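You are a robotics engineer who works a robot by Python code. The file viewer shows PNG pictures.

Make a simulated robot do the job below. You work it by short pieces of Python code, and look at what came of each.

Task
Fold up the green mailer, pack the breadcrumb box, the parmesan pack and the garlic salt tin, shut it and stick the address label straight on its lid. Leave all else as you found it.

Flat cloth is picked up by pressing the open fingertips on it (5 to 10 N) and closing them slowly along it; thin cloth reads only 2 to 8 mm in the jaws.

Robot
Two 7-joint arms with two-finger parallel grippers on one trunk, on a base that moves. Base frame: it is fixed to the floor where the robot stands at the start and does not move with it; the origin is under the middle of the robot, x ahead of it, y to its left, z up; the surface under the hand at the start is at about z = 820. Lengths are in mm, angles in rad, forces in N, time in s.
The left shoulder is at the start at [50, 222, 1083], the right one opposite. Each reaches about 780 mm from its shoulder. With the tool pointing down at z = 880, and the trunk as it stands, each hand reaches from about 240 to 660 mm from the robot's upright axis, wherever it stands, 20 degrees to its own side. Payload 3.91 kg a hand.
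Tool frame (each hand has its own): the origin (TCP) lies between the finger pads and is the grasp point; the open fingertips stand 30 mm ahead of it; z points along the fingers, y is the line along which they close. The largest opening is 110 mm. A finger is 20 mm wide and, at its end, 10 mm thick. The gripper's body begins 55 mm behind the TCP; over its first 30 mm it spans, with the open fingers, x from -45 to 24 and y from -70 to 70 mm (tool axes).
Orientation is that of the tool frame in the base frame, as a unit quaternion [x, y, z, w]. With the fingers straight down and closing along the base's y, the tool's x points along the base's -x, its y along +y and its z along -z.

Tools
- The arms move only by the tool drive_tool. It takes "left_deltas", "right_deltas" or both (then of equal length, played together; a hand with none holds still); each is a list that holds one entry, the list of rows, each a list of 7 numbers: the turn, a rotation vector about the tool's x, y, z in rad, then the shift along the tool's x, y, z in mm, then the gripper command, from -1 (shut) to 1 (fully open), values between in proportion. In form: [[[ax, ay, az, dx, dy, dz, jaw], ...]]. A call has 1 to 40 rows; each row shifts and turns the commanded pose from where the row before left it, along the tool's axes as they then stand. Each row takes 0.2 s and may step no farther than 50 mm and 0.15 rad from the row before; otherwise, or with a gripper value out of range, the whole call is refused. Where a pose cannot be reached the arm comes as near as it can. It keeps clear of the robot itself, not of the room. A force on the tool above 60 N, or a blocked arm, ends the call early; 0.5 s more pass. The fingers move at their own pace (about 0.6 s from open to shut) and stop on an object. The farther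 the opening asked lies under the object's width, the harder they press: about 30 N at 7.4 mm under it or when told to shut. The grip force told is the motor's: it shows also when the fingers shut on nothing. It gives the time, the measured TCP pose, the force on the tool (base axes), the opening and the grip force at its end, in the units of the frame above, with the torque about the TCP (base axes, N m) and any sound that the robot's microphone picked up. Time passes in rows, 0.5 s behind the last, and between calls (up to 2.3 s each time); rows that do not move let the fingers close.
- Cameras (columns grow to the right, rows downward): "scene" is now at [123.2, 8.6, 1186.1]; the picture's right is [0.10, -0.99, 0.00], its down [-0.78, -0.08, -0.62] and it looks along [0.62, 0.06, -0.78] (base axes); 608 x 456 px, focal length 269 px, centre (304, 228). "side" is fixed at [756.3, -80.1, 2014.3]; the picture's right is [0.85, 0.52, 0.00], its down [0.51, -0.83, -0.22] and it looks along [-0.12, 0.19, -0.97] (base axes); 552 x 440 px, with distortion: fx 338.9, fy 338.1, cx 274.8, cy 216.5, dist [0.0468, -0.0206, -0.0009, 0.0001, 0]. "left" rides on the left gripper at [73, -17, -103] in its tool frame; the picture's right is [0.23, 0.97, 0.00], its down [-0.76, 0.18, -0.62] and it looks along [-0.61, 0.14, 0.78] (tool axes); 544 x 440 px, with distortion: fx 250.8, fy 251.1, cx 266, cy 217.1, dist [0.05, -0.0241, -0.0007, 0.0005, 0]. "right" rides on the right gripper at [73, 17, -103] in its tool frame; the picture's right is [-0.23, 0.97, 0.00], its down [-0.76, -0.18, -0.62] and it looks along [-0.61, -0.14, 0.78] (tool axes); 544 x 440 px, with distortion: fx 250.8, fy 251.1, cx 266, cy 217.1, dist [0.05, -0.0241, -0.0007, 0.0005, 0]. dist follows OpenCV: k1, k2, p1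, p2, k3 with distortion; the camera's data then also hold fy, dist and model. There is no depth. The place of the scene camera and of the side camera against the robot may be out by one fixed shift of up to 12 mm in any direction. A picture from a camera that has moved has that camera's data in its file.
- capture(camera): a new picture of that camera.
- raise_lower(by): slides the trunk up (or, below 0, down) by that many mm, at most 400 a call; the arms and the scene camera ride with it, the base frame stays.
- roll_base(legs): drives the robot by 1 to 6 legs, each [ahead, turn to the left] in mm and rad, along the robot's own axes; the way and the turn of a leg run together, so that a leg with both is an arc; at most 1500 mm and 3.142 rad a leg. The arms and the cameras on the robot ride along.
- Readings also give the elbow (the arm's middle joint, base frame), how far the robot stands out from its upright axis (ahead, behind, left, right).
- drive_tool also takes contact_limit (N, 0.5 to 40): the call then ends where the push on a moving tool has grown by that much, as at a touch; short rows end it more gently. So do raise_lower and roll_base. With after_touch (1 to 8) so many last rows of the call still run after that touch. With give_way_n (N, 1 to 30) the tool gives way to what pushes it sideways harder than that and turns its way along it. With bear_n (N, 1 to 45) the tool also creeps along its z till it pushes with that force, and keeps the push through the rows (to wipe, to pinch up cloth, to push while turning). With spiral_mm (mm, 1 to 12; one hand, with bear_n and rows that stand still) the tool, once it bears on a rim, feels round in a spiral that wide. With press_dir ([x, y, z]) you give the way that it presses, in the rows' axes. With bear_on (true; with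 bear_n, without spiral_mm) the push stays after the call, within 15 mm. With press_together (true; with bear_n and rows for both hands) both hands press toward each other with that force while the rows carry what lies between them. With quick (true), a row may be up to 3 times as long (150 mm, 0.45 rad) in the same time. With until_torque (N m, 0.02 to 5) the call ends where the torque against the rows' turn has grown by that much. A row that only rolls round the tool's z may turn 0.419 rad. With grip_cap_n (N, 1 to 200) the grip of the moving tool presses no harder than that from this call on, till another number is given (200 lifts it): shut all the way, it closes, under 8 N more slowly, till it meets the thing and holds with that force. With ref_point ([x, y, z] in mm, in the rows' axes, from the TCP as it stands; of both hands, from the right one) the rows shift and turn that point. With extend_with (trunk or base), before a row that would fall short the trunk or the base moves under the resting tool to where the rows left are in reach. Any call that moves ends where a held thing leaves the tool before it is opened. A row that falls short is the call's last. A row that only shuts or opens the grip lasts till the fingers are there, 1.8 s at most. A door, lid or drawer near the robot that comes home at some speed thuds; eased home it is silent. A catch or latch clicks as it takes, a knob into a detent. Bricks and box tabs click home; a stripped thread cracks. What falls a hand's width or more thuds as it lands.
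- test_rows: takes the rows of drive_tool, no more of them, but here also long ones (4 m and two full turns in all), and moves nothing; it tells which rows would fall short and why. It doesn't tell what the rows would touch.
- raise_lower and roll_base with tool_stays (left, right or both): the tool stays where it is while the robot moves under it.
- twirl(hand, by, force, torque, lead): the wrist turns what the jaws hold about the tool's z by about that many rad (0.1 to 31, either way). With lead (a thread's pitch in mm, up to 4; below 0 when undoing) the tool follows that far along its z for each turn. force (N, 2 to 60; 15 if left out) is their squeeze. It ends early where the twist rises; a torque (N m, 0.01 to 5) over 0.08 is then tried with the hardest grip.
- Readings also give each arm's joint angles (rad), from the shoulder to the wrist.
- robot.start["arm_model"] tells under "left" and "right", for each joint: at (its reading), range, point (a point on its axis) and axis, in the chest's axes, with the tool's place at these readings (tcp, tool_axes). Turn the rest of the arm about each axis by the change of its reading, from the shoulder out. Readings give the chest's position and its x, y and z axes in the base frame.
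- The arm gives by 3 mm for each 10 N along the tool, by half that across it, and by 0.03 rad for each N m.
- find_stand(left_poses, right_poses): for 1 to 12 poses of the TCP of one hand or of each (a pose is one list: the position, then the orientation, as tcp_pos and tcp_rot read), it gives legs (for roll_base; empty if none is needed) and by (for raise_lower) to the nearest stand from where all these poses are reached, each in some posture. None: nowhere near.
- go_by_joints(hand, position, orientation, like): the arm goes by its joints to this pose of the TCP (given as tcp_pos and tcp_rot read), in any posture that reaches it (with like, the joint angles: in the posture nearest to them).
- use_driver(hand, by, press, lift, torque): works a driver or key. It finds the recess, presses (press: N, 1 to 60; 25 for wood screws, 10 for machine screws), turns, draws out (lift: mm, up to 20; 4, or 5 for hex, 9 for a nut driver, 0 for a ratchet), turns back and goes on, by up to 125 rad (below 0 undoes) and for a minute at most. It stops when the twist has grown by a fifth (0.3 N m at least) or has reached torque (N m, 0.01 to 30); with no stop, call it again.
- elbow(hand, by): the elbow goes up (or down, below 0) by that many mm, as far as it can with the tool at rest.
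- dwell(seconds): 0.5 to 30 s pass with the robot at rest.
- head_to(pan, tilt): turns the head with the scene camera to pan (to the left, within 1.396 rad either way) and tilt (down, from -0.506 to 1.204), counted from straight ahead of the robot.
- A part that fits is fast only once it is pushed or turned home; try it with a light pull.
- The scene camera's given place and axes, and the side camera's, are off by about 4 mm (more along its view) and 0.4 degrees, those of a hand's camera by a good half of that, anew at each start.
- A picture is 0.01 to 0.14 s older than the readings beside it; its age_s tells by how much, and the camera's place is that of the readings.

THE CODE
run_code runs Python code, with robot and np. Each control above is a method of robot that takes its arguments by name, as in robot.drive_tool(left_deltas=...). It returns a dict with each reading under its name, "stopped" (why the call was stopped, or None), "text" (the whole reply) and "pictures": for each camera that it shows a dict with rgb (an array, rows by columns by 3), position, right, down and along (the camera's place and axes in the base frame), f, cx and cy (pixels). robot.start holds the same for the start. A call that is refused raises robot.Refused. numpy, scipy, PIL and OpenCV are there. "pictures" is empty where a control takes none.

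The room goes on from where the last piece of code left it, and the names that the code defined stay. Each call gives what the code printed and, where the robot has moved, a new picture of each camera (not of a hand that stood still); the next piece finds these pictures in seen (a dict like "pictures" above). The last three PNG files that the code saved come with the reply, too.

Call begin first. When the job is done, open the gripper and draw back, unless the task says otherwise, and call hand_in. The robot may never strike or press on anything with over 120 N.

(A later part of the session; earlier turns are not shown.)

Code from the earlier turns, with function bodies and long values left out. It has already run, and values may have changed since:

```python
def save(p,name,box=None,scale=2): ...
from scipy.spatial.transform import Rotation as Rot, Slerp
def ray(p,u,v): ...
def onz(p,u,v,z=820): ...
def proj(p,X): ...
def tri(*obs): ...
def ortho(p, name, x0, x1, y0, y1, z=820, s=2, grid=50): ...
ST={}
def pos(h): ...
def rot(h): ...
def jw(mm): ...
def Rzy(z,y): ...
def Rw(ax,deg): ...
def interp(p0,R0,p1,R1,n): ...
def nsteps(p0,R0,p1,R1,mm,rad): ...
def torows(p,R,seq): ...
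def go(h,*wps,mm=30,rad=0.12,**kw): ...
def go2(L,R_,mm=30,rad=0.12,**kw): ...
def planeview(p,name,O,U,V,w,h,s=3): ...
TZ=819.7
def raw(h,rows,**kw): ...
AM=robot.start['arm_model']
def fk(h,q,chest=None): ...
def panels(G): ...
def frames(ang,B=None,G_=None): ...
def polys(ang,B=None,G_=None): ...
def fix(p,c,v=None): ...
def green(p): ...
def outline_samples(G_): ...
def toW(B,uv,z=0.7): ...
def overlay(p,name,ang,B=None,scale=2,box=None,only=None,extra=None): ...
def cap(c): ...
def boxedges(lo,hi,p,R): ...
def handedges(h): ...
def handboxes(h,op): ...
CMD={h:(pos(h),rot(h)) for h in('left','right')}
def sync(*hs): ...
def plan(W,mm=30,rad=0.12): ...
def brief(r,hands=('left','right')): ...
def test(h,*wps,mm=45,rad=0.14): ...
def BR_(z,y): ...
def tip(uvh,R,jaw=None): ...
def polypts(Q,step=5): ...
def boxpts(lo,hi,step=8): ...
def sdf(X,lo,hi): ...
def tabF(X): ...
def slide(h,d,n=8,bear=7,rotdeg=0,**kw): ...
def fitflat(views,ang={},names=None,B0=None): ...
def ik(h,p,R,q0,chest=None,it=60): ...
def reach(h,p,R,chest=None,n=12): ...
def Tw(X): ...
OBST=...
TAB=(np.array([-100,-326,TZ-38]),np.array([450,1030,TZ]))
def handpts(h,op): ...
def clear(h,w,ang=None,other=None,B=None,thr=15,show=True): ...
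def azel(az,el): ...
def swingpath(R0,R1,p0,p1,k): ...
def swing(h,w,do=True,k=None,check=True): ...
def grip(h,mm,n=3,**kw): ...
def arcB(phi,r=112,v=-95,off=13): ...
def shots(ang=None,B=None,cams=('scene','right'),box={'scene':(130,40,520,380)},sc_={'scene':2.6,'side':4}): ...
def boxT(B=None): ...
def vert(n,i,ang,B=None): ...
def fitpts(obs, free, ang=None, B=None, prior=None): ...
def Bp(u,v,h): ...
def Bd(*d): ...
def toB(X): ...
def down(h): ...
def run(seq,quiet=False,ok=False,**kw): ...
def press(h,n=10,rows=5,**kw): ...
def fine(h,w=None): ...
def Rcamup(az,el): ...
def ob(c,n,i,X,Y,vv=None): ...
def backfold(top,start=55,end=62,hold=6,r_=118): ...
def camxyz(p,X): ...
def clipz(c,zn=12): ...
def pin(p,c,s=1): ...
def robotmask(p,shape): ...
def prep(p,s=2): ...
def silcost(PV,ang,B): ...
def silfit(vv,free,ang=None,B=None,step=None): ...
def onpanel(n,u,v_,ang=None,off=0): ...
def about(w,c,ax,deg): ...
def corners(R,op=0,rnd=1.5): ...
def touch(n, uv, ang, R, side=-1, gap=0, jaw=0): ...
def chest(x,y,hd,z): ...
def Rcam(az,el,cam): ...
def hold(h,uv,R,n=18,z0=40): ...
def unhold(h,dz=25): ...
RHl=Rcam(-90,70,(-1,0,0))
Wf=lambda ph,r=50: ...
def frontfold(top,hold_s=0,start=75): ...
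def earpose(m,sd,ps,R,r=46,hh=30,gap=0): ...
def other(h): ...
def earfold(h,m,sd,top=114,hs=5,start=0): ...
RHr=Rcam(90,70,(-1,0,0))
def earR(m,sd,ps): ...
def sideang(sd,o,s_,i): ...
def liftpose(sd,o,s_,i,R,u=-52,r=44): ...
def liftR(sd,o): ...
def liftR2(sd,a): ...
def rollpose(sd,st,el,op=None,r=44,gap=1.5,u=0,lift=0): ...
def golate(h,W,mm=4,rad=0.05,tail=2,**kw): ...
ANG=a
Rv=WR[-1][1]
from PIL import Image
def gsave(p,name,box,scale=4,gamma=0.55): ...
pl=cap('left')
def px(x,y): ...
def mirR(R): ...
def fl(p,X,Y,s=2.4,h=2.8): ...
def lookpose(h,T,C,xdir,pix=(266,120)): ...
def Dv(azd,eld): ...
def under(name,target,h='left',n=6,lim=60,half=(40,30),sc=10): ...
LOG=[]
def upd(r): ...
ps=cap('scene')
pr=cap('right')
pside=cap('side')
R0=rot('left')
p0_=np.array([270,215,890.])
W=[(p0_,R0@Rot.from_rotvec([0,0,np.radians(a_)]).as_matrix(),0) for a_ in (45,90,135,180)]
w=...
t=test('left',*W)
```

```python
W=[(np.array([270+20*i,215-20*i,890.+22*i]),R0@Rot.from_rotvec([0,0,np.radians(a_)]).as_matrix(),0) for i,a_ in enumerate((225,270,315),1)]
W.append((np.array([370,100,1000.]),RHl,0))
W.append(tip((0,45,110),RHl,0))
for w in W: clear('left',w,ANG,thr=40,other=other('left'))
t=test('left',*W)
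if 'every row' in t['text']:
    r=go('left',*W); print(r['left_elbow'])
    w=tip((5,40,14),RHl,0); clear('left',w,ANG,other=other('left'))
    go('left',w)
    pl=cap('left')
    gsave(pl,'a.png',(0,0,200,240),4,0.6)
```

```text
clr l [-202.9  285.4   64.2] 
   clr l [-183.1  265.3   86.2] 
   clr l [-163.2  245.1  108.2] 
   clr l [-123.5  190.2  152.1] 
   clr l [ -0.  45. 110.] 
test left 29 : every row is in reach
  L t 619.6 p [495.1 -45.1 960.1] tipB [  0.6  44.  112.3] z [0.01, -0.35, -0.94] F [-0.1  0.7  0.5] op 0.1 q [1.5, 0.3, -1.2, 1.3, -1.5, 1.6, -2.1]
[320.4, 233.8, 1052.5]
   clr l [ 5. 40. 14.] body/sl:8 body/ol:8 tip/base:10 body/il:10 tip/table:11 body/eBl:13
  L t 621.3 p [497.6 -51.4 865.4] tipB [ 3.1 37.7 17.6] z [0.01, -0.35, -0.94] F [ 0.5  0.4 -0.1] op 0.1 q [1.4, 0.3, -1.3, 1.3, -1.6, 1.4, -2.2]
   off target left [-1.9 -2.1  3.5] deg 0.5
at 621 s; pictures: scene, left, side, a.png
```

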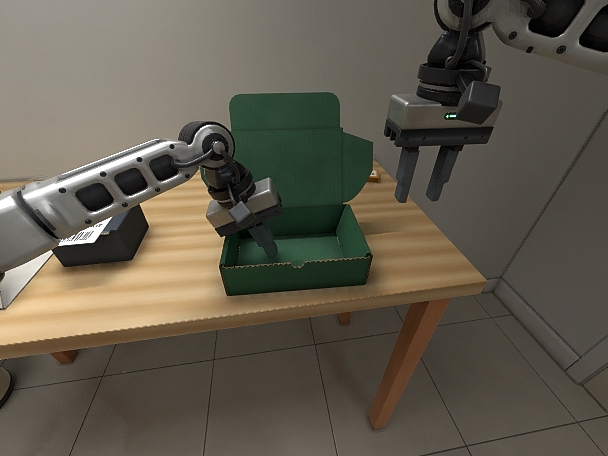

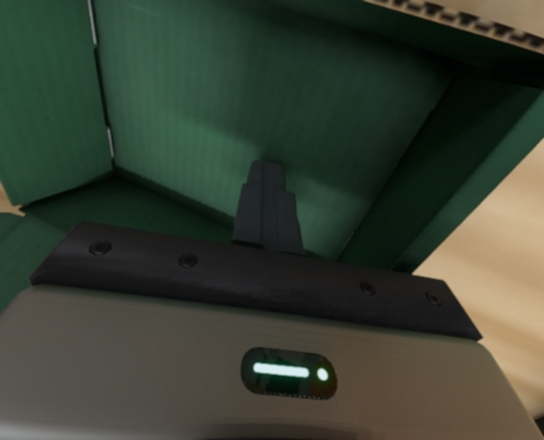

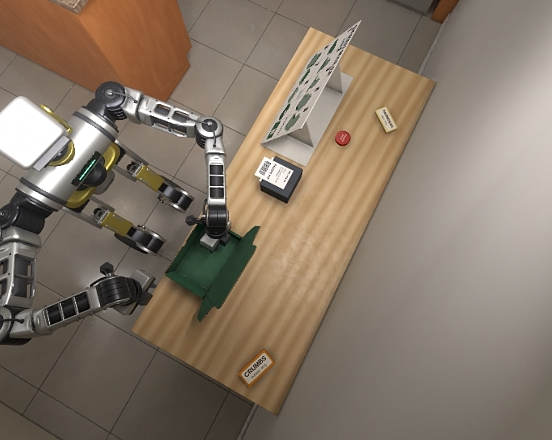

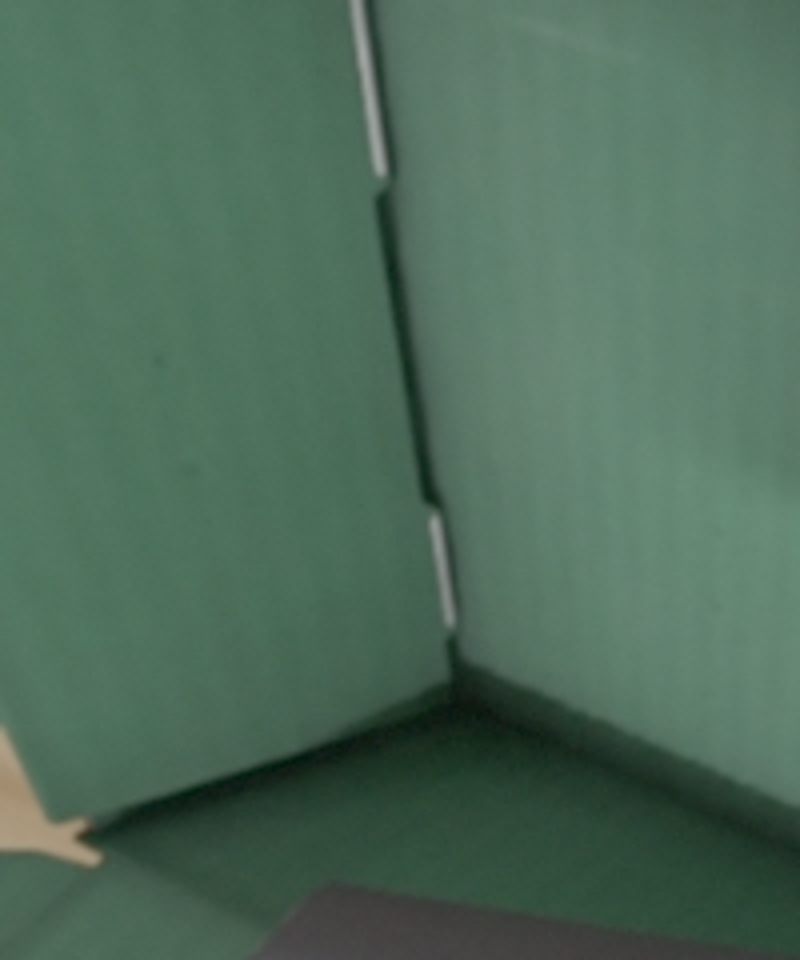

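```python
def foot(h='left',box=(40,0,170,190),sc=4):
    im=np.mean([cap(h)['rgb'].astype(float) for i in range(3)],0)[box[1]:box[3],box[0]:box[2]]/255
    return np.array(Image.fromarray((im**0.6*255).astype(np.uint8)).resize(((box[2]-box[0])*sc,(box[3]-box[1])*sc),Image.BICUBIC))
F0=foot()
w=tip((0,-111,100),Rv,56); clear('right',w,ANG,other=other('right'))
go('right',w,quiet=True); fine('right')
w=tip((0,-112.5,32),Rv,50); clear('right',w,ANG,other=other('right'))
go('right',w,contact_limit=6); fine('right')
grip('right',0,n=8,grip_cap_n=18)
F1=foot()
p0_=CMD['right'][0].copy()
r=go('right',(p0_+np.array([0,0,-20]),None,None),mm=1.5,contact_limit=40,ok=True)
print(r['stopped'],r['right_wrist_force'])
F2=foot()
Image.fromarray(np.hstack([F0,F1,F2])).save('a.png')
```

```text
clr r [  -0. -111.  100.] 
   off target right [-1.9  1.7 -0.4] deg 0.3
   off target right [-2.1  1.6 -0.3] deg 0.2
  R t 623.6 p [ 495.6 -212.4  950.1] tipB [  -0.2 -112.9  100.4] z [0.0, -0.0, -1.0] F [-0.4 -0.2 -0.7] op 56.1 q [1.8, 0.5, -1.6, 1.4, -1.4, 1.7, -2.3]
   clr r [  -0.  -112.5   32. ] 
  R t 626.7 p [ 496.  -213.3  881.1] tipB [   0.1 -113.7   31.4] z [-0.0, -0.0, -1.0] F [-0.1 -1.  -1.3] op 50.0 q [1.7, 0.6, -1.6, 1.4, -1.5, 1.6, -2.3]
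  R t 627.6 p [ 496.9 -213.5  883.4] tipB [   1.1 -113.9   33.7] z [0.0, 0.0, -1.0] F [-0.3 -0.3  1.4] op 50.0 q [1.7, 0.6, -1.6, 1.4, -1.5, 1.6, -2.3]
  R t 630.6 p [ 496.9 -213.   883.6] tipB [   1.1 -113.3   33.9] z [-0.0, 0.0, -1.0] F [-0.6  0.2 -0.1] op 9.0 q [1.7, 0.6, -1.6, 1.4, -1.5, 1.6, -2.3]
  **  heard: click, click
  >> heard: click, click
  R t 634.1 p [ 495.9 -211.7  878.5] tipB [   0.6 -112.    28.8] z [0.02, 0.0, -1.0] F [-3.8 -1.6 23.8] op 9.2 q [1.6, 0.6, -1.6, 1.4, -1.5, 1.5, -2.3]
   off target right [ 0.1  0.4 16.8] deg 0.9
None [-3.8, -1.6, 23.8]
at 634 s; pictures: scene, right, side, a.png
```

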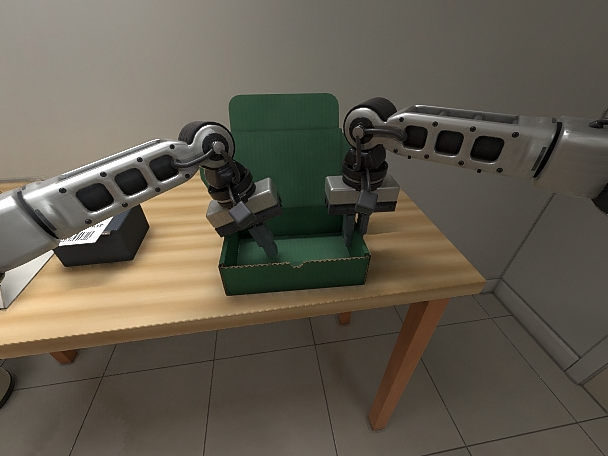

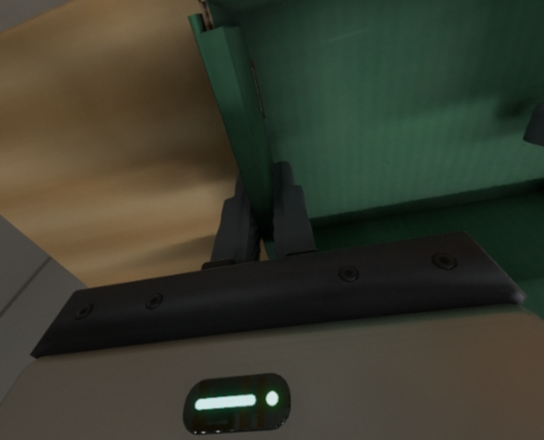

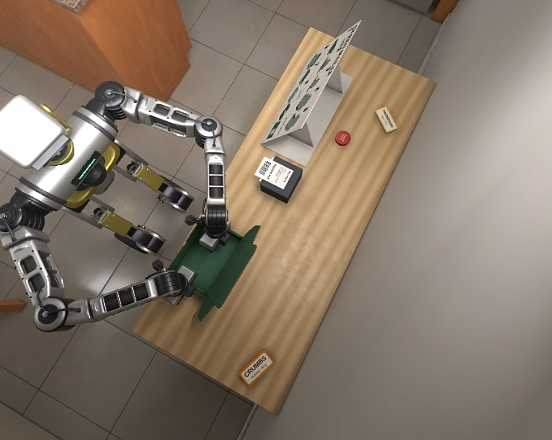

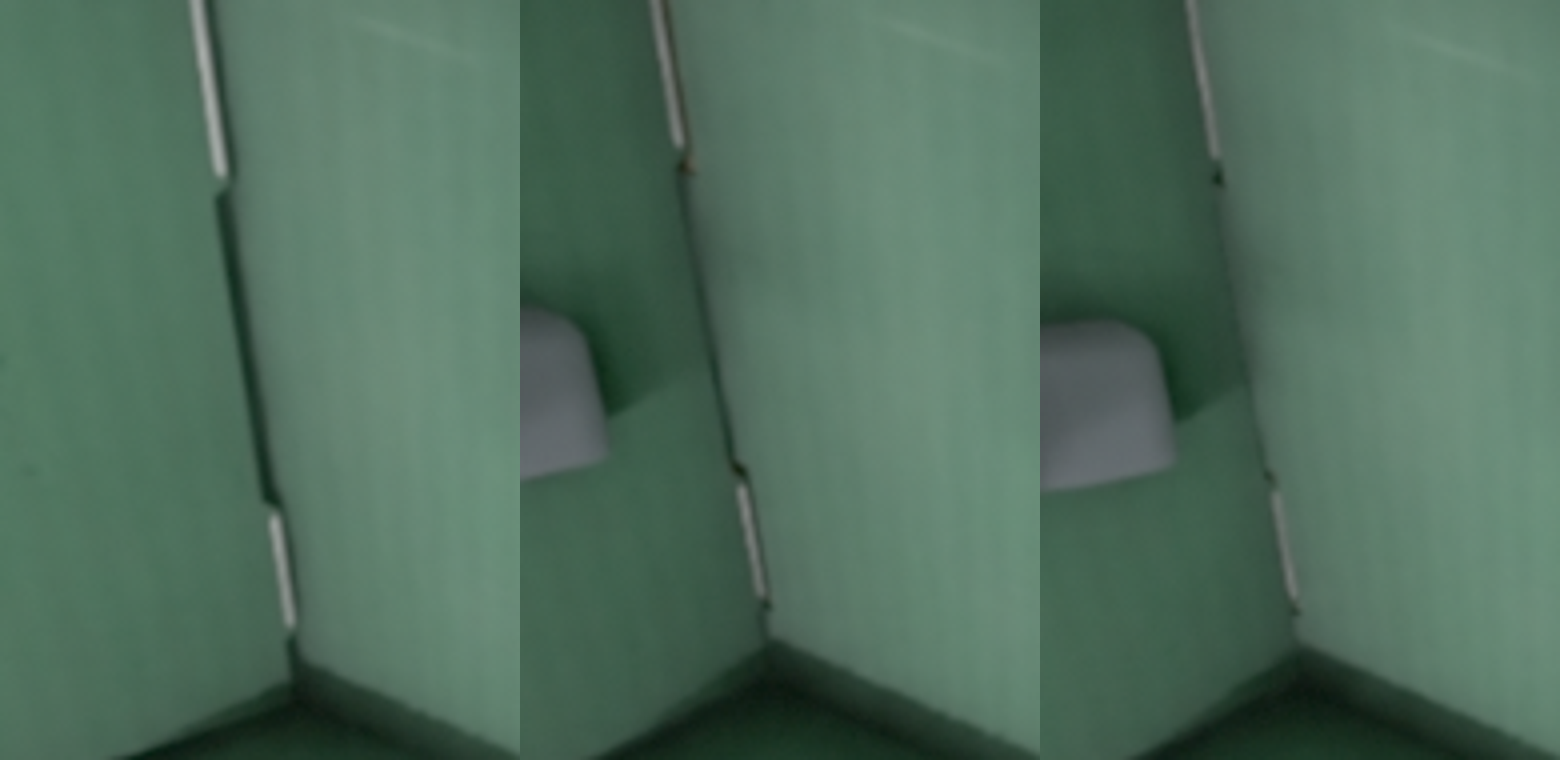

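```python
r=upd(robot.dwell(seconds=15)); print(ST['right_wrist_force'])
c=CMD['right'][0].copy(); d=pos('right')[2]-c[2]
go('right',(c+np.array([0,0,d*0.6]),None,None),mm=4)
grip('right',40,n=4,grip_cap_n=200)
F3=foot()
go('right',tip((0,-113,100),Rv,40),tip((-40,-190,140),Rv,40))
F4=foot()
Image.fromarray(np.hstack([F2,F3,F4])).save('a.png')
```

```text
[-2.5, -0.5, 23.6]
  R t 649.9 p [ 496.3 -211.7  878.3] tipB [   0.9 -112.    28.6] z [0.01, 0.0, -1.0] F [-1.2  0.3  7.6] op 9.1 q [1.6, 0.6, -1.6, 1.4, -1.5, 1.5, -2.3]
   off target right [0.5 0.4 6.7] deg 0.8
  R t 651.5 p [ 496.2 -212.   878. ] tipB [   0.8 -112.3   28.3] z [0.01, 0.0, -1.0] F [ 0.6  0.1 -0.4] op 40.0 q [1.6, 0.6, -1.6, 1.4, -1.5, 1.5, -2.3]
   off target right [0.4 0.1 6.4] deg 0.7
  R t 653.4 p [ 455.2 -290.1  989.5] tipB [ -40.9 -190.1  139.8] z [0.01, 0.0, -1.0] F [ 0.6 -0.1  0. ] op 40.0 q [1.8, 0.8, -1.5, 1.6, -1.4, 1.8, -2.3]
at 653 s; pictures: scene, right, side, a.png
```

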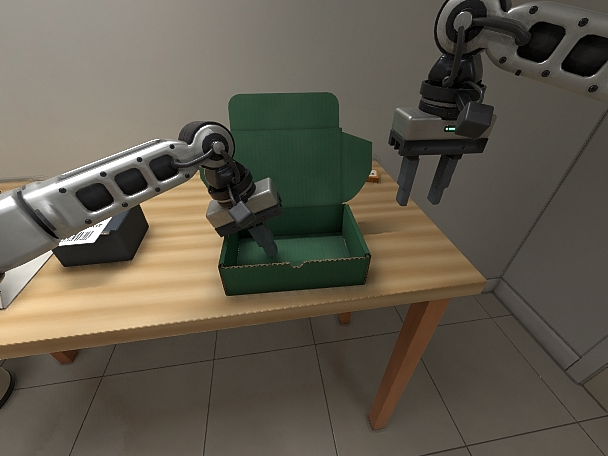

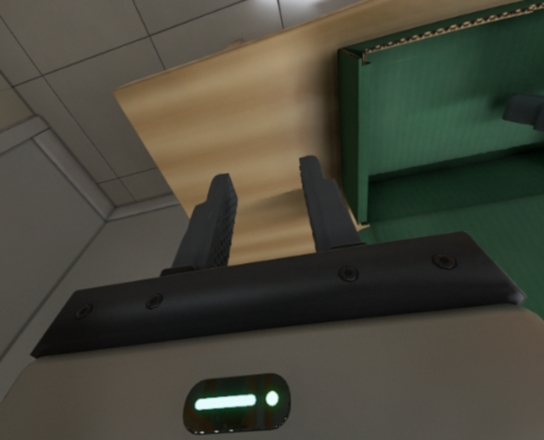

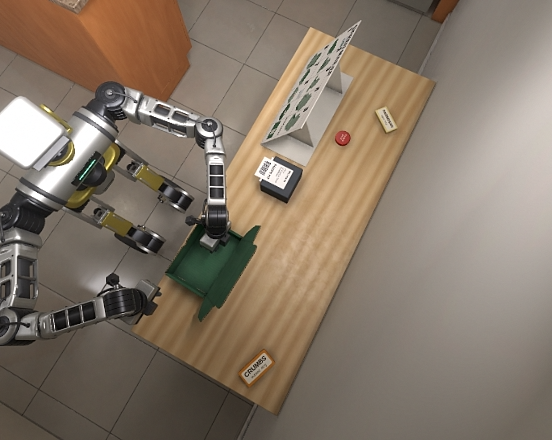

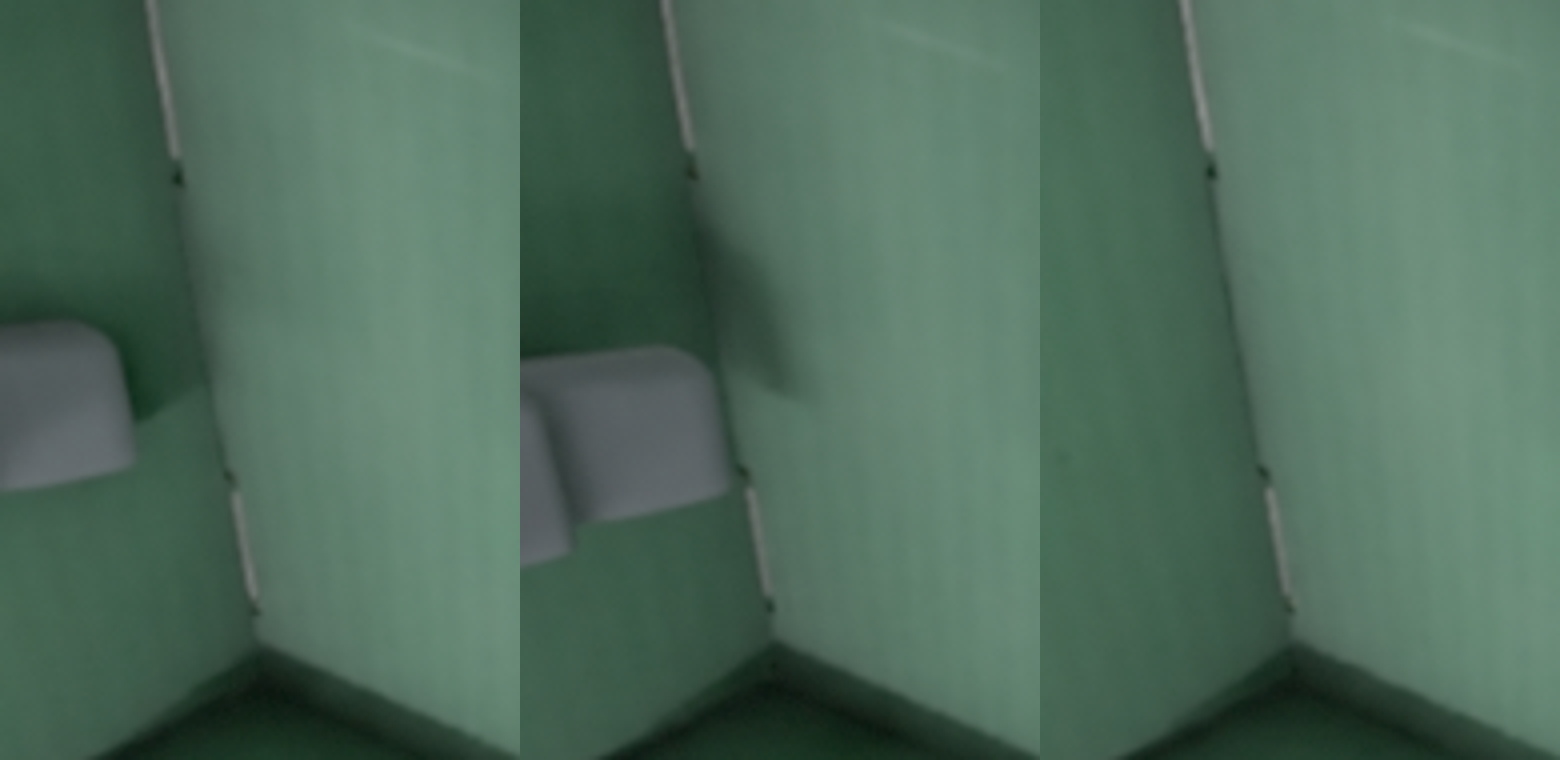

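```python
go('left',tip((5,45,105),RHl,0),tip((0,111,110),Rv,44),quiet=True)
w=tip((0,-45,110),RHr,0); clear('right',w,ANG,other=other('right'))
go('right',w,quiet=True)
w=tip((5,-40,14),RHr,0); clear('right',w,ANG,other=other('right'))
go('right',w)
fb=(360,0,490,190)
F0=foot('right',fb)
fine('left')
w=tip((0,111.5,32),Rv,44); clear('left',w,ANG,other=other('left'))
go('left',w,contact_limit=6); fine('left')
grip('left',0,n=8,grip_cap_n=18)
F1=foot('right',fb)
p0_=CMD['left'][0].copy()
r=go('left',(p0_+np.array([0,0,-20]),None,None),mm=1.5,contact_limit=40,ok=True)
print(r['stopped'],r['left_wrist_force'])
F2=foot('right',fb)
Image.fromarray(np.hstack([F0,F1,F2])).save('a.png')
```

```text
off target left [-1.   0.2  5.9] deg 0.5
   clr r [  0. -45. 110.] 
   clr r [  5. -40.  14.] body/or:8 body/sr:8 tip/base:10 body/ir:10 tip/table:11 body/eBr:12
  R t 658.0 p [ 499.3 -148.8  863.4] tipB [  3.9 -38.9  15.5] z [-0.0, 0.34, -0.94] F [-0.5 -0.3 -0.1] op 0.3 q [1.5, 0.5, -1.5, 1.4, -1.4, 1.3, -2.3]
   off target left [-2.3 -0.8  3.6] deg 0.5
  L t 659.8 p [494.7  11.3 960.1] tipB [  0.4 111.  110.4] z [-0.0, 0.0, -1.0] F [ 0.3  0.2 -0.3] op 44.3 q [1.7, 0.3, -1.4, 1.3, -1.5, 1.8, -2.2]
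   clr l [  0.  111.5  32. ] 
  L t 663.4 p [492.9  12.5 880.8] tipB [ -1.4 112.2  31.1] z [-0.0, 0.0, -1.0] F [-0.1  0.   0.3] op 44.3 q [1.5, 0.3, -1.5, 1.3, -1.6, 1.7, -2.2]
  L t 664.5 p [494.6  11.2 881.7] tipB [  0.3 110.9  32. ] z [-0.0, 0.0, -1.0] F [-0.2  0.7 -0.2] op 44.3 q [1.5, 0.3, -1.5, 1.3, -1.6, 1.7, -2.2]
  L t 667.5 p [494.6  12.2 882.5] tipB [  0.4 111.8  32.8] z [0.0, 0.0, -1.0] F [ 0.8  0.4 -0.8] op 8.7 q [1.5, 0.3, -1.5, 1.3, -1.6, 1.6, -2.2]
  **  heard: click, click
  >> heard: click, click
  L t 670.6 p [494.2  12.5 879.1] tipB [  0.3 112.2  29.4] z [0.01, 0.0, -1.0] F [-3.9  6.  28.9] op 9.3 q [1.5, 0.3, -1.5, 1.3, -1.6, 1.6, -2.2]
   off target left [-0.   0.6 17.4] deg 0.7
None [-3.9, 6.0, 28.9]
at 671 s; pictures: scene, right, left, side, a.png
```

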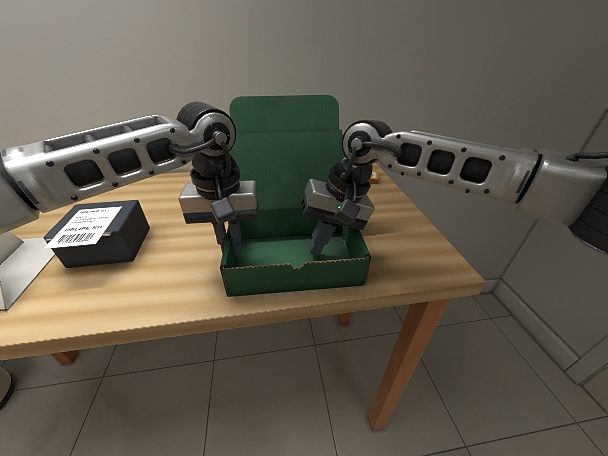

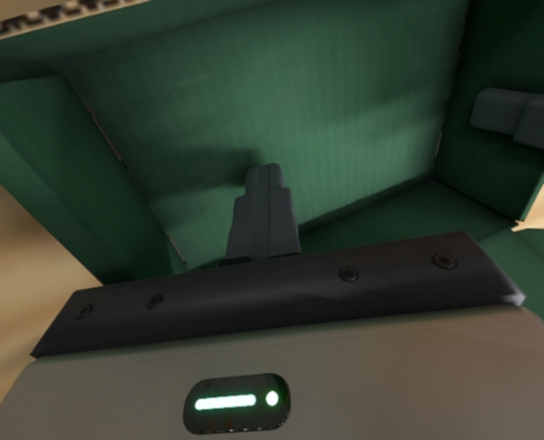

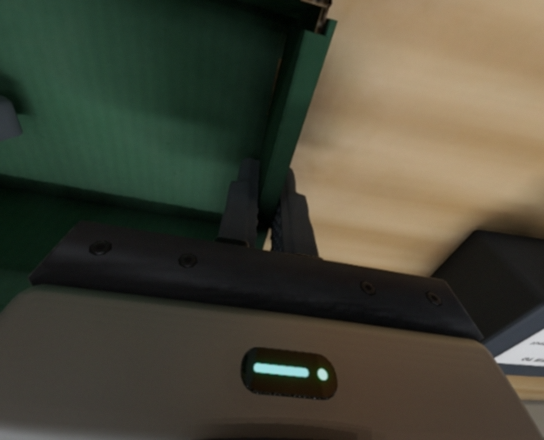

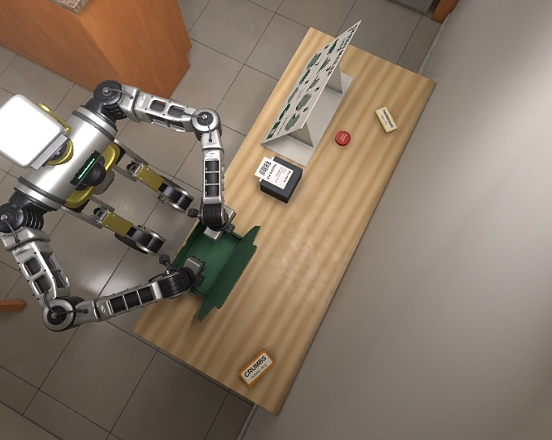

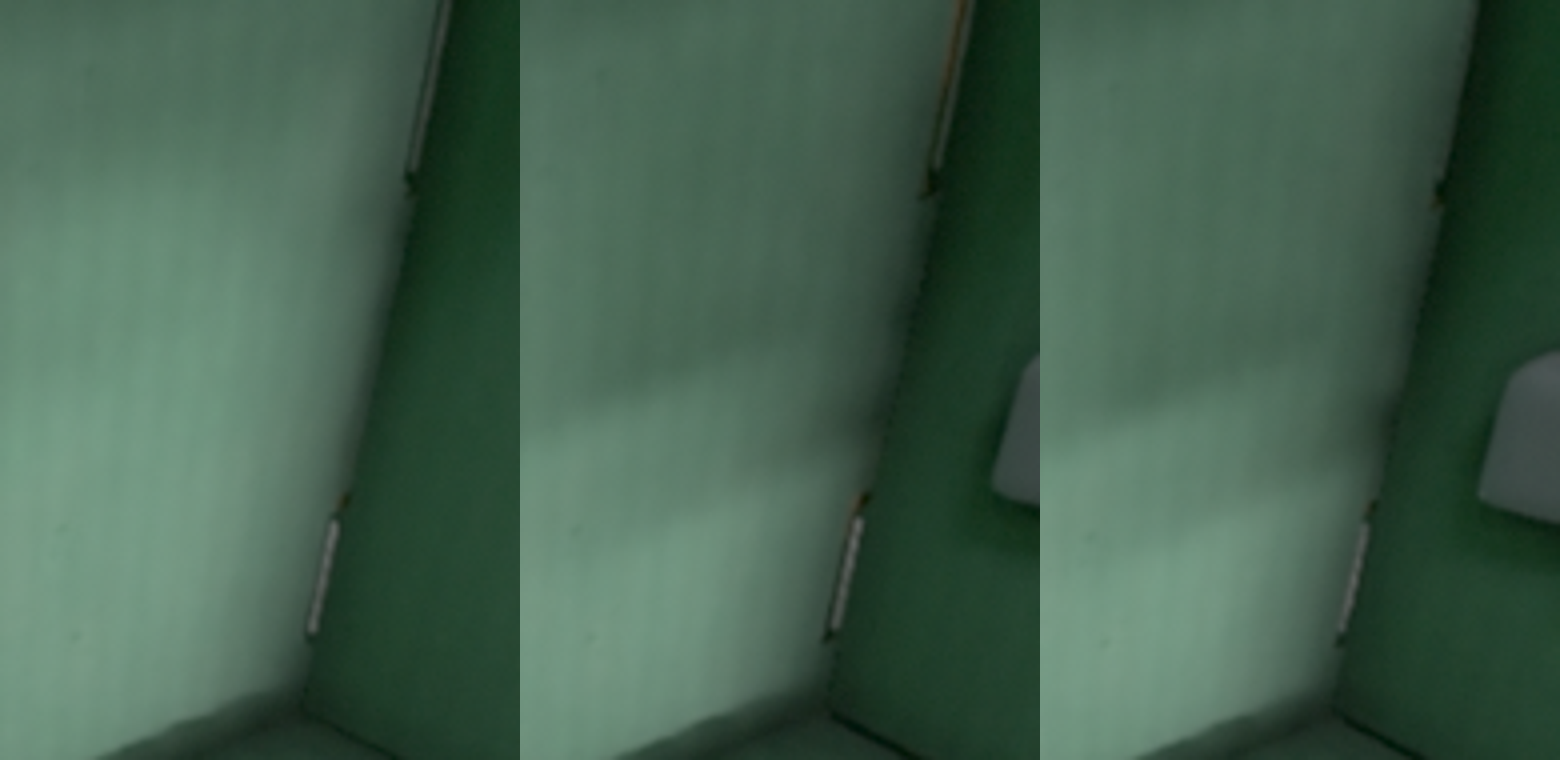

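```python
def easeoff(h):
    c=CMD[h][0].copy(); d=pos(h)[2]-c[2]
    go(h,(c+np.array([0,0,d*0.65]),None,None),mm=4,quiet=True)
    grip(h,40,n=4,grip_cap_n=200)
    sync(h)
upd(robot.dwell(seconds=25))
easeoff('left')
upd(robot.dwell(seconds=5))
F3=foot('right',fb)
go('left',tip((0,112,32),Rv,40),quiet=True)
grip('left',0,n=8,grip_cap_n=18)
r=go('left',(CMD['left'][0]+np.array([0,0,-20]),None,None),mm=1.5,contact_limit=40,ok=True)
upd(robot.dwell(seconds=10))
easeoff('left')
F4=foot('right',fb)
Image.fromarray(np.hstack([F2,F3,F4])).save('a.png')
go('left',tip((0,112,100),Rv,40),tip((-40,170,140),Rv,40),quiet=True)
# the same check on the right wall
go('right',tip((5,-45,105),RHr,0),tip((0,-113,105),Rv,40),quiet=True); fine('right')
go('right',tip((0,-113,32),Rv,40),contact_limit=6); fine('right')
grip('right',0,n=8,grip_cap_n=18)
r=go('right',(CMD['right'][0]+np.array([0,0,-22]),None,None),mm=1.5,contact_limit=40,ok=True)
upd(robot.dwell(seconds=20))
easeoff('right')
go('right',tip((0,-113,100),Rv,40),tip((-40,-190,140),Rv,40),quiet=True)
```

```text
off target left [ 3.1 -0.9  5.8] deg 0.7
  L t 698.0 p [497.5  10.9 877.8] tipB [  3.6 110.5  28.1] z [0.01, 0.0, -1.0] F [-0.4 -0.1  0.4] op 40.0 q [1.5, 0.3, -1.5, 1.3, -1.6, 1.6, -2.2]
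   off target left [ 3.3 -1.   5.3] deg 0.6
   off target left [-0.4  0.1 -4.3] deg 0.6
  L t 706.4 p [492.5  12.6 877.2] tipB [ -2.  112.2  27.5] z [-0.01, -0.0, -1.0] F [-1.   0.2 -0.3] op 9.0 q [1.5, 0.3, -1.5, 1.3, -1.6, 1.6, -2.2]
   off target left [-1.7  0.2 -4.5] deg 0.6
  L t 709.8 p [493.4  11.8 872.9] tipB [ -0.6 111.5  23.2] z [0.01, 0.0, -1.0] F [-4.1  2.5 25.6] op 9.3 q [1.5, 0.3, -1.5, 1.3, -1.6, 1.6, -2.2]
   off target left [-0.8 -0.6 11.2] deg 0.4
   off target left [-0.6 -0.6  3.8] deg 0.4
  L t 722.0 p [492.4  13.1 871. ] tipB [ -1.6 112.6  21.3] z [0.01, -0.0, -1.0] F [-0.4 -0.2 -0.1] op 40.1 q [1.5, 0.3, -1.5, 1.3, -1.6, 1.6, -2.2]
   off target left [-1.8  0.7  2.3] deg 0.7
   off target left [ 1.7  0.3 -4.5] deg 1.1
  R t 726.6 p [ 497.9 -212.6  954.4] tipB [   2.2 -113.   104.7] z [0.0, 0.0, -1.0] F [-0.3 -0.1  1.4] op 40.0 q [1.8, 0.5, -1.6, 1.4, -1.4, 1.7, -2.3]
  R t 729.9 p [ 497.1 -211.3  881.1] tipB [   1.4 -111.7   31.4] z [0.0, 0.0, -1.0] F [ 0.2 -0.5 -0.1] op 40.0 q [1.6, 0.5, -1.6, 1.4, -1.5, 1.6, -2.3]
  R t 730.9 p [ 495.1 -213.4  883. ] tipB [  -0.6 -113.8   33.3] z [0.0, 0.0, -1.0] F [0.4 0.6 0.4] op 40.0 q [1.6, 0.6, -1.6, 1.4, -1.5, 1.6, -2.3]
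  R t 733.9 p [ 495.4 -212.7  883. ] tipB [  -0.5 -113.    33.3] z [-0.0, 0.0, -1.0] F [0.5 0.  0. ] op 8.7 q [1.6, 0.6, -1.6, 1.4, -1.5, 1.6, -2.3]
  R t 737.2 p [ 497.2 -212.3  875.6] tipB [   1.9 -112.7   25.9] z [0.02, 0.0, -1.0] F [-0.2  0.1 25.9] op 9.6 q [1.6, 0.6, -1.6, 1.4, -1.5, 1.5, -2.3]
   off target right [ 1.4  0.3 15.9] deg 0.9
   off target right [0.  1.7 5.3] deg 0.9
  R t 759.6 p [ 495.7 -211.3  875. ] tipB [   0.2 -111.6   25.3] z [0.01, 0.0, -1.0] F [ 0.1 -0.1  0.5] op 40.3 q [1.6, 0.6, -1.6, 1.4, -1.5, 1.5, -2.3]
   off target right [-0.1  1.3  5.6] deg 0.6
   off target right [-0.5 -1.  -4.9] deg 0.7
at 761 s; pictures: scene, right, left, side, a.png
```

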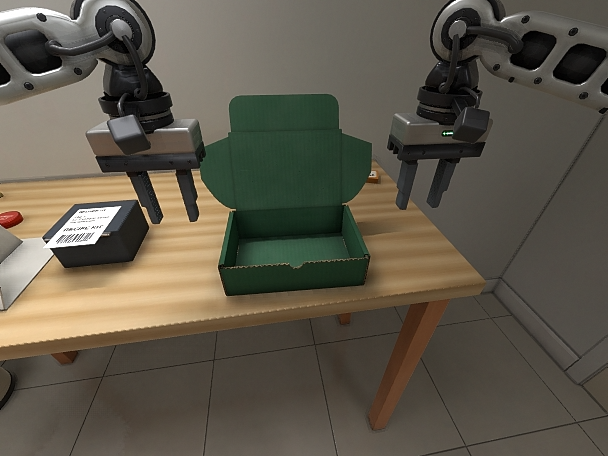

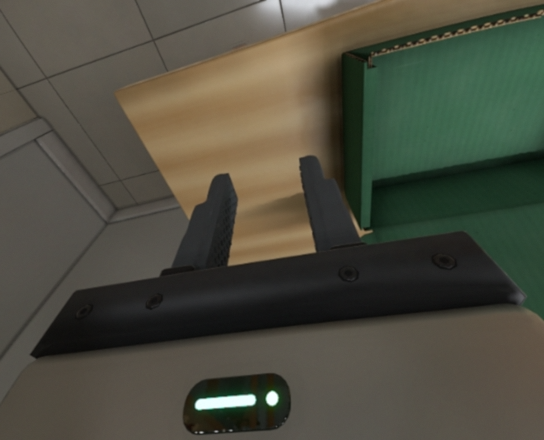

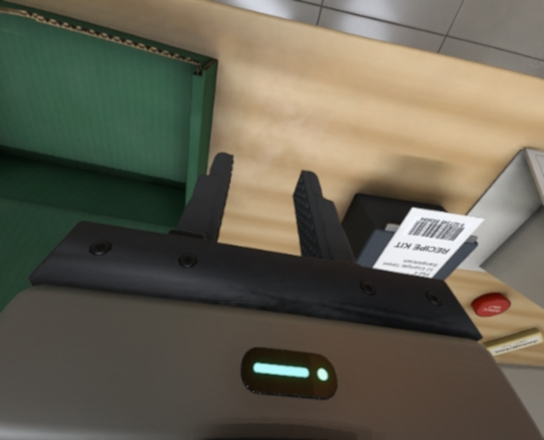

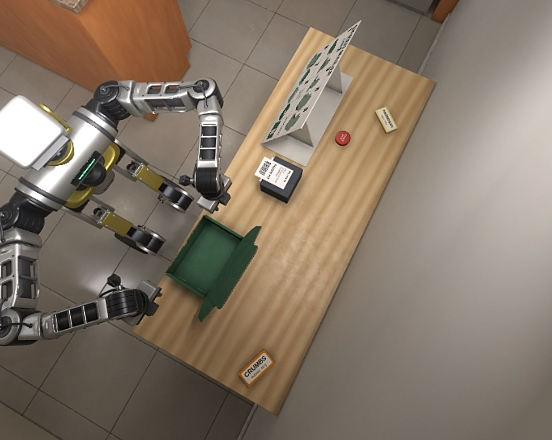

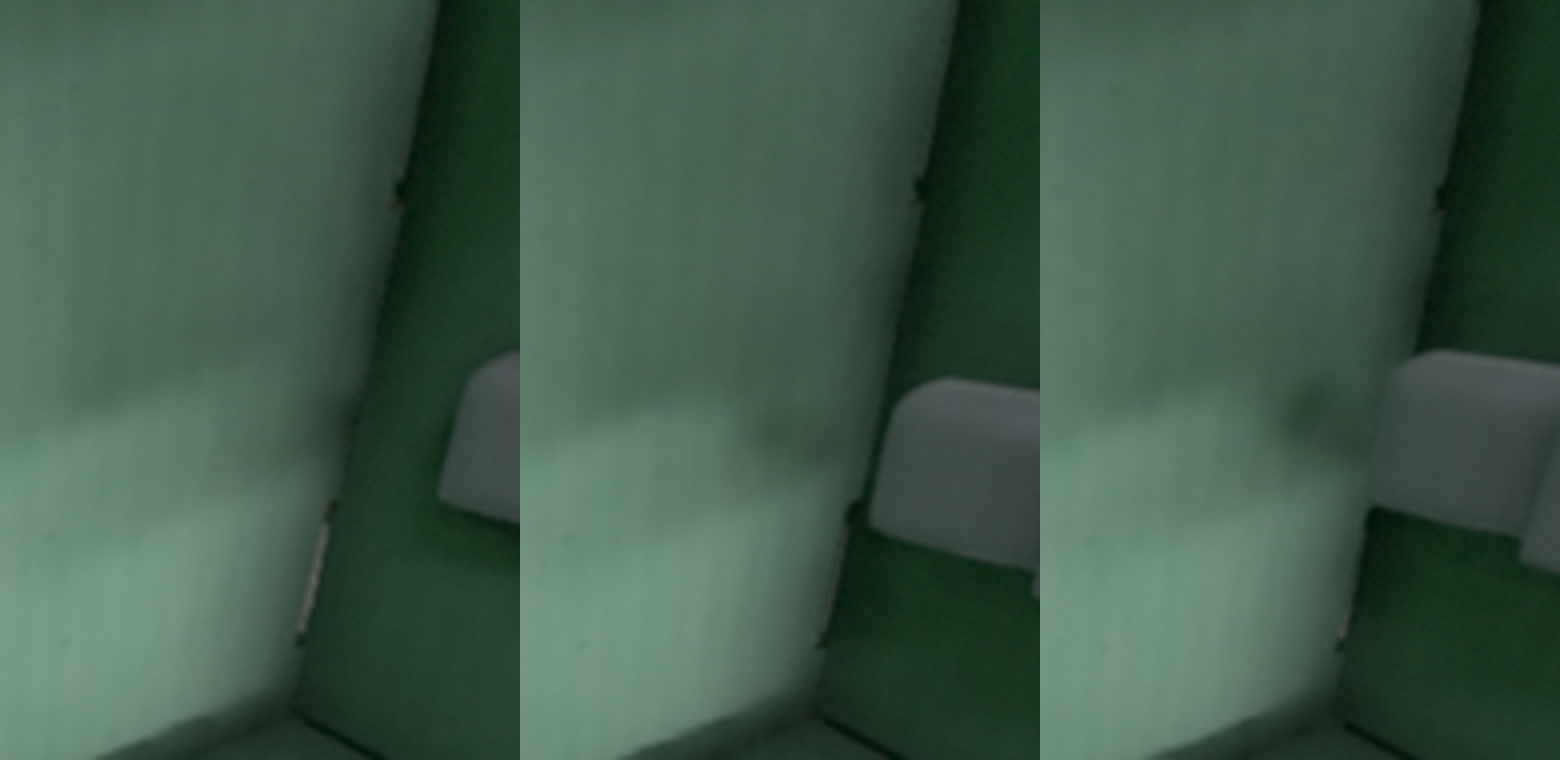

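```python
pside=cap('side')
gsave(pside,'a.png',(240,10,440,210),5,0.9)
ortho(pside,'b.png',330,960,-450,960,TZ,1.0,100)
print({k:v for k,v in OBST.items()})
print(TAB)
print(AM['left'].keys() if isinstance(AM['left'],dict) else AM['left'])
print(AM['left'])
```

```text
{'disp': array([[523.5, 206.5, 819.7],
       [523.5, 206.5, 827.3],
       [523.5, 206.5, 834.9],
       ...,
       [629. , 330.4, 880.5],
       [629. , 330.4, 888.1],
       [629. , 330.4, 895.7]], shape=(1052, 3)), 'label': array([[486.5, 221.5, 889.7],
       [486.5, 221.5, 895.7],
       [486.1, 229.4, 889.7],
       [486.1, 229.4, 895.7],
       [485.6, 237.3, 889.7],
       [485.6, 237.3, 895.7],
       [485.2, 245.2, 889.7],
       [485.2, 245.2, 895.7],
       [484.8, 253.1, 889.7],
       [484.8, 253.1, 895.7],
       [484.3, 261. , 889.7],
       [484.3, 261. , 895.7],
       [483.9, 268.9, 889.7],
       [483.9, 268.9, 895.7],
       [483.5, 276.7, 889.7],
       [483.5, 276.7, 895.7],
       [483.1, 284.6, 889.7],
       [483.1, 284.6, 895.7],
       [482.6, 292.5, 889.7],
       [482.6, 292.5, 895.7],
       [482.2, 300.4, 889.7],
       [482.2, 300.4, 895.7],
       [493.3, 221.9, 889.7],
       [493.3, 221.9, 895.7],
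       [492.9, 229.8, 889.7],
       [492.9, 229.8, 895.7],
       [492.4, 237.7, 889.7],
       [492.4, 237.7, 895.7],
       [492. , 245.6, 889.7],
       [492. , 245.6, 895.7],
       [491.6, 253.4, 889.7],
       [491.6, 253.4, 895.7],
       [491.2, 261.3, 889.7],
       [491.2, 261.3, 895.7],
       [490.7, 269.2, 889.7],
       [490.7, 269.2, 895.7],
       [490.3, 277.1, 889.7],
       [490.3, 277.1, 895.7],
       [489.9, 285. , 889.7],
       [489.9, 285. , 895.7],
       [489.5, 292.9, 889.7],
       [489.5, 292.9, 895.7],
       [489. , 300.8, 889.7],
       [489. , 300.8, 895.7],
       [500.1, 222.3, 889.7],
       [500.1, 222.3, 895.7],
       [499.7, 230.1, 889.7],
       [499.7, 230.1, 895.7],
       [499.3, 238. , 889.7],
       [499.3, 238. , 895.7],
       [498.8, 245.9, 889.7],
       [498.8, 245.9, 895.7],
       [498.4, 253.8, 889.7],
       [498.4, 253.8, 895.7],
       [498. , 261.7, 889.7],
       [498. , 261.7, 895.7],
       [497.6, 269.6, 889.7],
       [497.6, 269.6, 895.7],
       [497.1, 277.5, 889.7],
       [497.1, 277.5, 895.7],
       [496.7, 285.4, 889.7],
       [496.7, 285.4, 895.7],
       [496.3, 293.3, 889.7],
       [496.3, 293.3, 895.7],
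       [495.9, 301.1, 889.7],
       [495.9, 301.1, 895.7],
       [506.9, 222.6, 889.7],
       [506.9, 222.6, 895.7],
       [506.5, 230.5, 889.7],
       [506.5, 230.5, 895.7],
       [506.1, 238.4, 889.7],
       [506.1, 238.4, 895.7],
       [505.7, 246.3, 889.7],
       [505.7, 246.3, 895.7],
       [505.2, 254.2, 889.7],
       [505.2, 254.2, 895.7],
       [504.8, 262.1, 889.7],
       [504.8, 262.1, 895.7],
       [504.4, 270. , 889.7],
       [504.4, 270. , 895.7],
       [504. , 277.8, 889.7],
       [504. , 277.8, 895.7],
       [503.5, 285.7, 889.7],
       [503.5, 285.7, 895.7],
       [503.1, 293.6, 889.7],
       [503.1, 293.6, 895.7],
       [502.7, 301.5, 889.7],
       [502.7, 301.5, 895.7],
       [513.8, 223. , 889.7],
       [513.8, 223. , 895.7],
       [513.3, 230.9, 889.7],
       [513.3, 230.9, 895.7],
       [512.9, 238.8, 889.7],
       [512.9, 238.8, 895.7],
       [512.5, 246.7, 889.7],
       [512.5, 246.7, 895.7],
       [512.1, 254.6, 889.7],
       [512.1, 254.6, 895.7],
       [511.6, 262.4, 889.7],
       [511.6, 262.4, 895.7],
       [511.2, 270.3, 889.7],
       [511.2, 270.3, 895.7],
       [510.8, 278.2, 889.7],
       [510.8, 278.2, 895.7],
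       [510.4, 286.1, 889.7],
       [510.4, 286.1, 895.7],
       [509.9, 294. , 889.7],
       [509.9, 294. , 895.7],
       [509.5, 301.9, 889.7],
       [509.5, 301.9, 895.7],
       [520.6, 223.4, 889.7],
       [520.6, 223.4, 895.7],
       [520.2, 231.3, 889.7],
       [520.2, 231.3, 895.7],
       [519.7, 239.1, 889.7],
       [519.7, 239.1, 895.7],
       [519.3, 247. , 889.7],
       [519.3, 247. , 895.7],
       [518.9, 254.9, 889.7],
       [518.9, 254.9, 895.7],
       [518.5, 262.8, 889.7],
       [518.5, 262.8, 895.7],
       [518. , 270.7, 889.7],
       [518. , 270.7, 895.7],
       [517.6, 278.6, 889.7],
       [517.6, 278.6, 895.7],
       [517.2, 286.5, 889.7],
       [517.2, 286.5, 895.7],
       [516.8, 294.4, 889.7],
       [516.8, 294.4, 895.7],
       [516.3, 302.3, 889.7],
       [516.3, 302.3, 895.7],
       [527.4, 223.7, 889.7],
       [527.4, 223.7, 895.7],
       [527. , 231.6, 889.7],
       [527. , 231.6, 895.7],
       [526.6, 239.5, 889.7],
       [526.6, 239.5, 895.7],
       [526.1, 247.4, 889.7],
       [526.1, 247.4, 895.7],
       [525.7, 255.3, 889.7],
       [525.7, 255.3, 895.7],
       [525.3, 263.2, 889.7],
       [525.3, 263.2, 895.7],
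       [524.9, 271.1, 889.7],
       [524.9, 271.1, 895.7],
       [524.4, 279. , 889.7],
       [524.4, 279. , 895.7],
       [524. , 286.8, 889.7],
       [524. , 286.8, 895.7],
       [523.6, 294.7, 889.7],
       [523.6, 294.7, 895.7],
       [523.1, 302.6, 889.7],
       [523.1, 302.6, 895.7]]), 'card': array([[ 545.5,  790.9, 1079. ],
       [ 546.8,  779.1, 1078.9],
       [ 548. ,  767.3, 1078.9],
       ...,
       [ 487.4,  590.4,  956. ],
       [ 487.8,  590.5,  956.8],
       [ 488.3,  590.5,  957.5]], shape=(1708, 3))}
(array([-100. , -326. ,  781.7]), array([ 450. , 1030. ,  819.7]))
dict_keys(['at', 'range', 'point', 'axis', 'slides', 'tcp', 'tool_axes'])
{'at': [1.90101, 0.89378, -1.24093, 1.96489, -1.11631, 2.00992, -1.93051], 'range': [[-1.15192, 2.96706], [-0.40143, 2.56563], [-2.56563, 2.56563], [0.03491, 2.51327], [-2.86234, 2.86234], [-2.00713, 2.00713], [-3.00197, 3.00197]], 'point': [[50.0, 157.8, 0.0], [50.0, 222.2, 0.0], [102.9, 291.8, 18.1], [238.2, 442.4, 71.3], [283.2, 374.2, 118.5], [345.8, 208.4, 201.9], [345.8, 208.4, 146.9]], 'axis': [[0.0, -1.0, 0.0], [-0.3242, 0.0, 0.946], [-0.5926, -0.7795, -0.2031], [0.5455, -0.2029, -0.8132], [-0.3197, 0.8466, -0.4256], [0.9356, 0.3531, -0.0003], [0.0001, 0.0006, 1.0]], 'slides': [False, False, False, False, False, False, False], 'tcp': [345.7, 208.3, 11.9], 'tool_axes': [[-1.0, -0.0012, 0.0001], [-0.0012, 1.0, -0.0006], [-0.0001, -0.0006, -1.0]]}
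at 761 s; pictures: a.png, b.png
```

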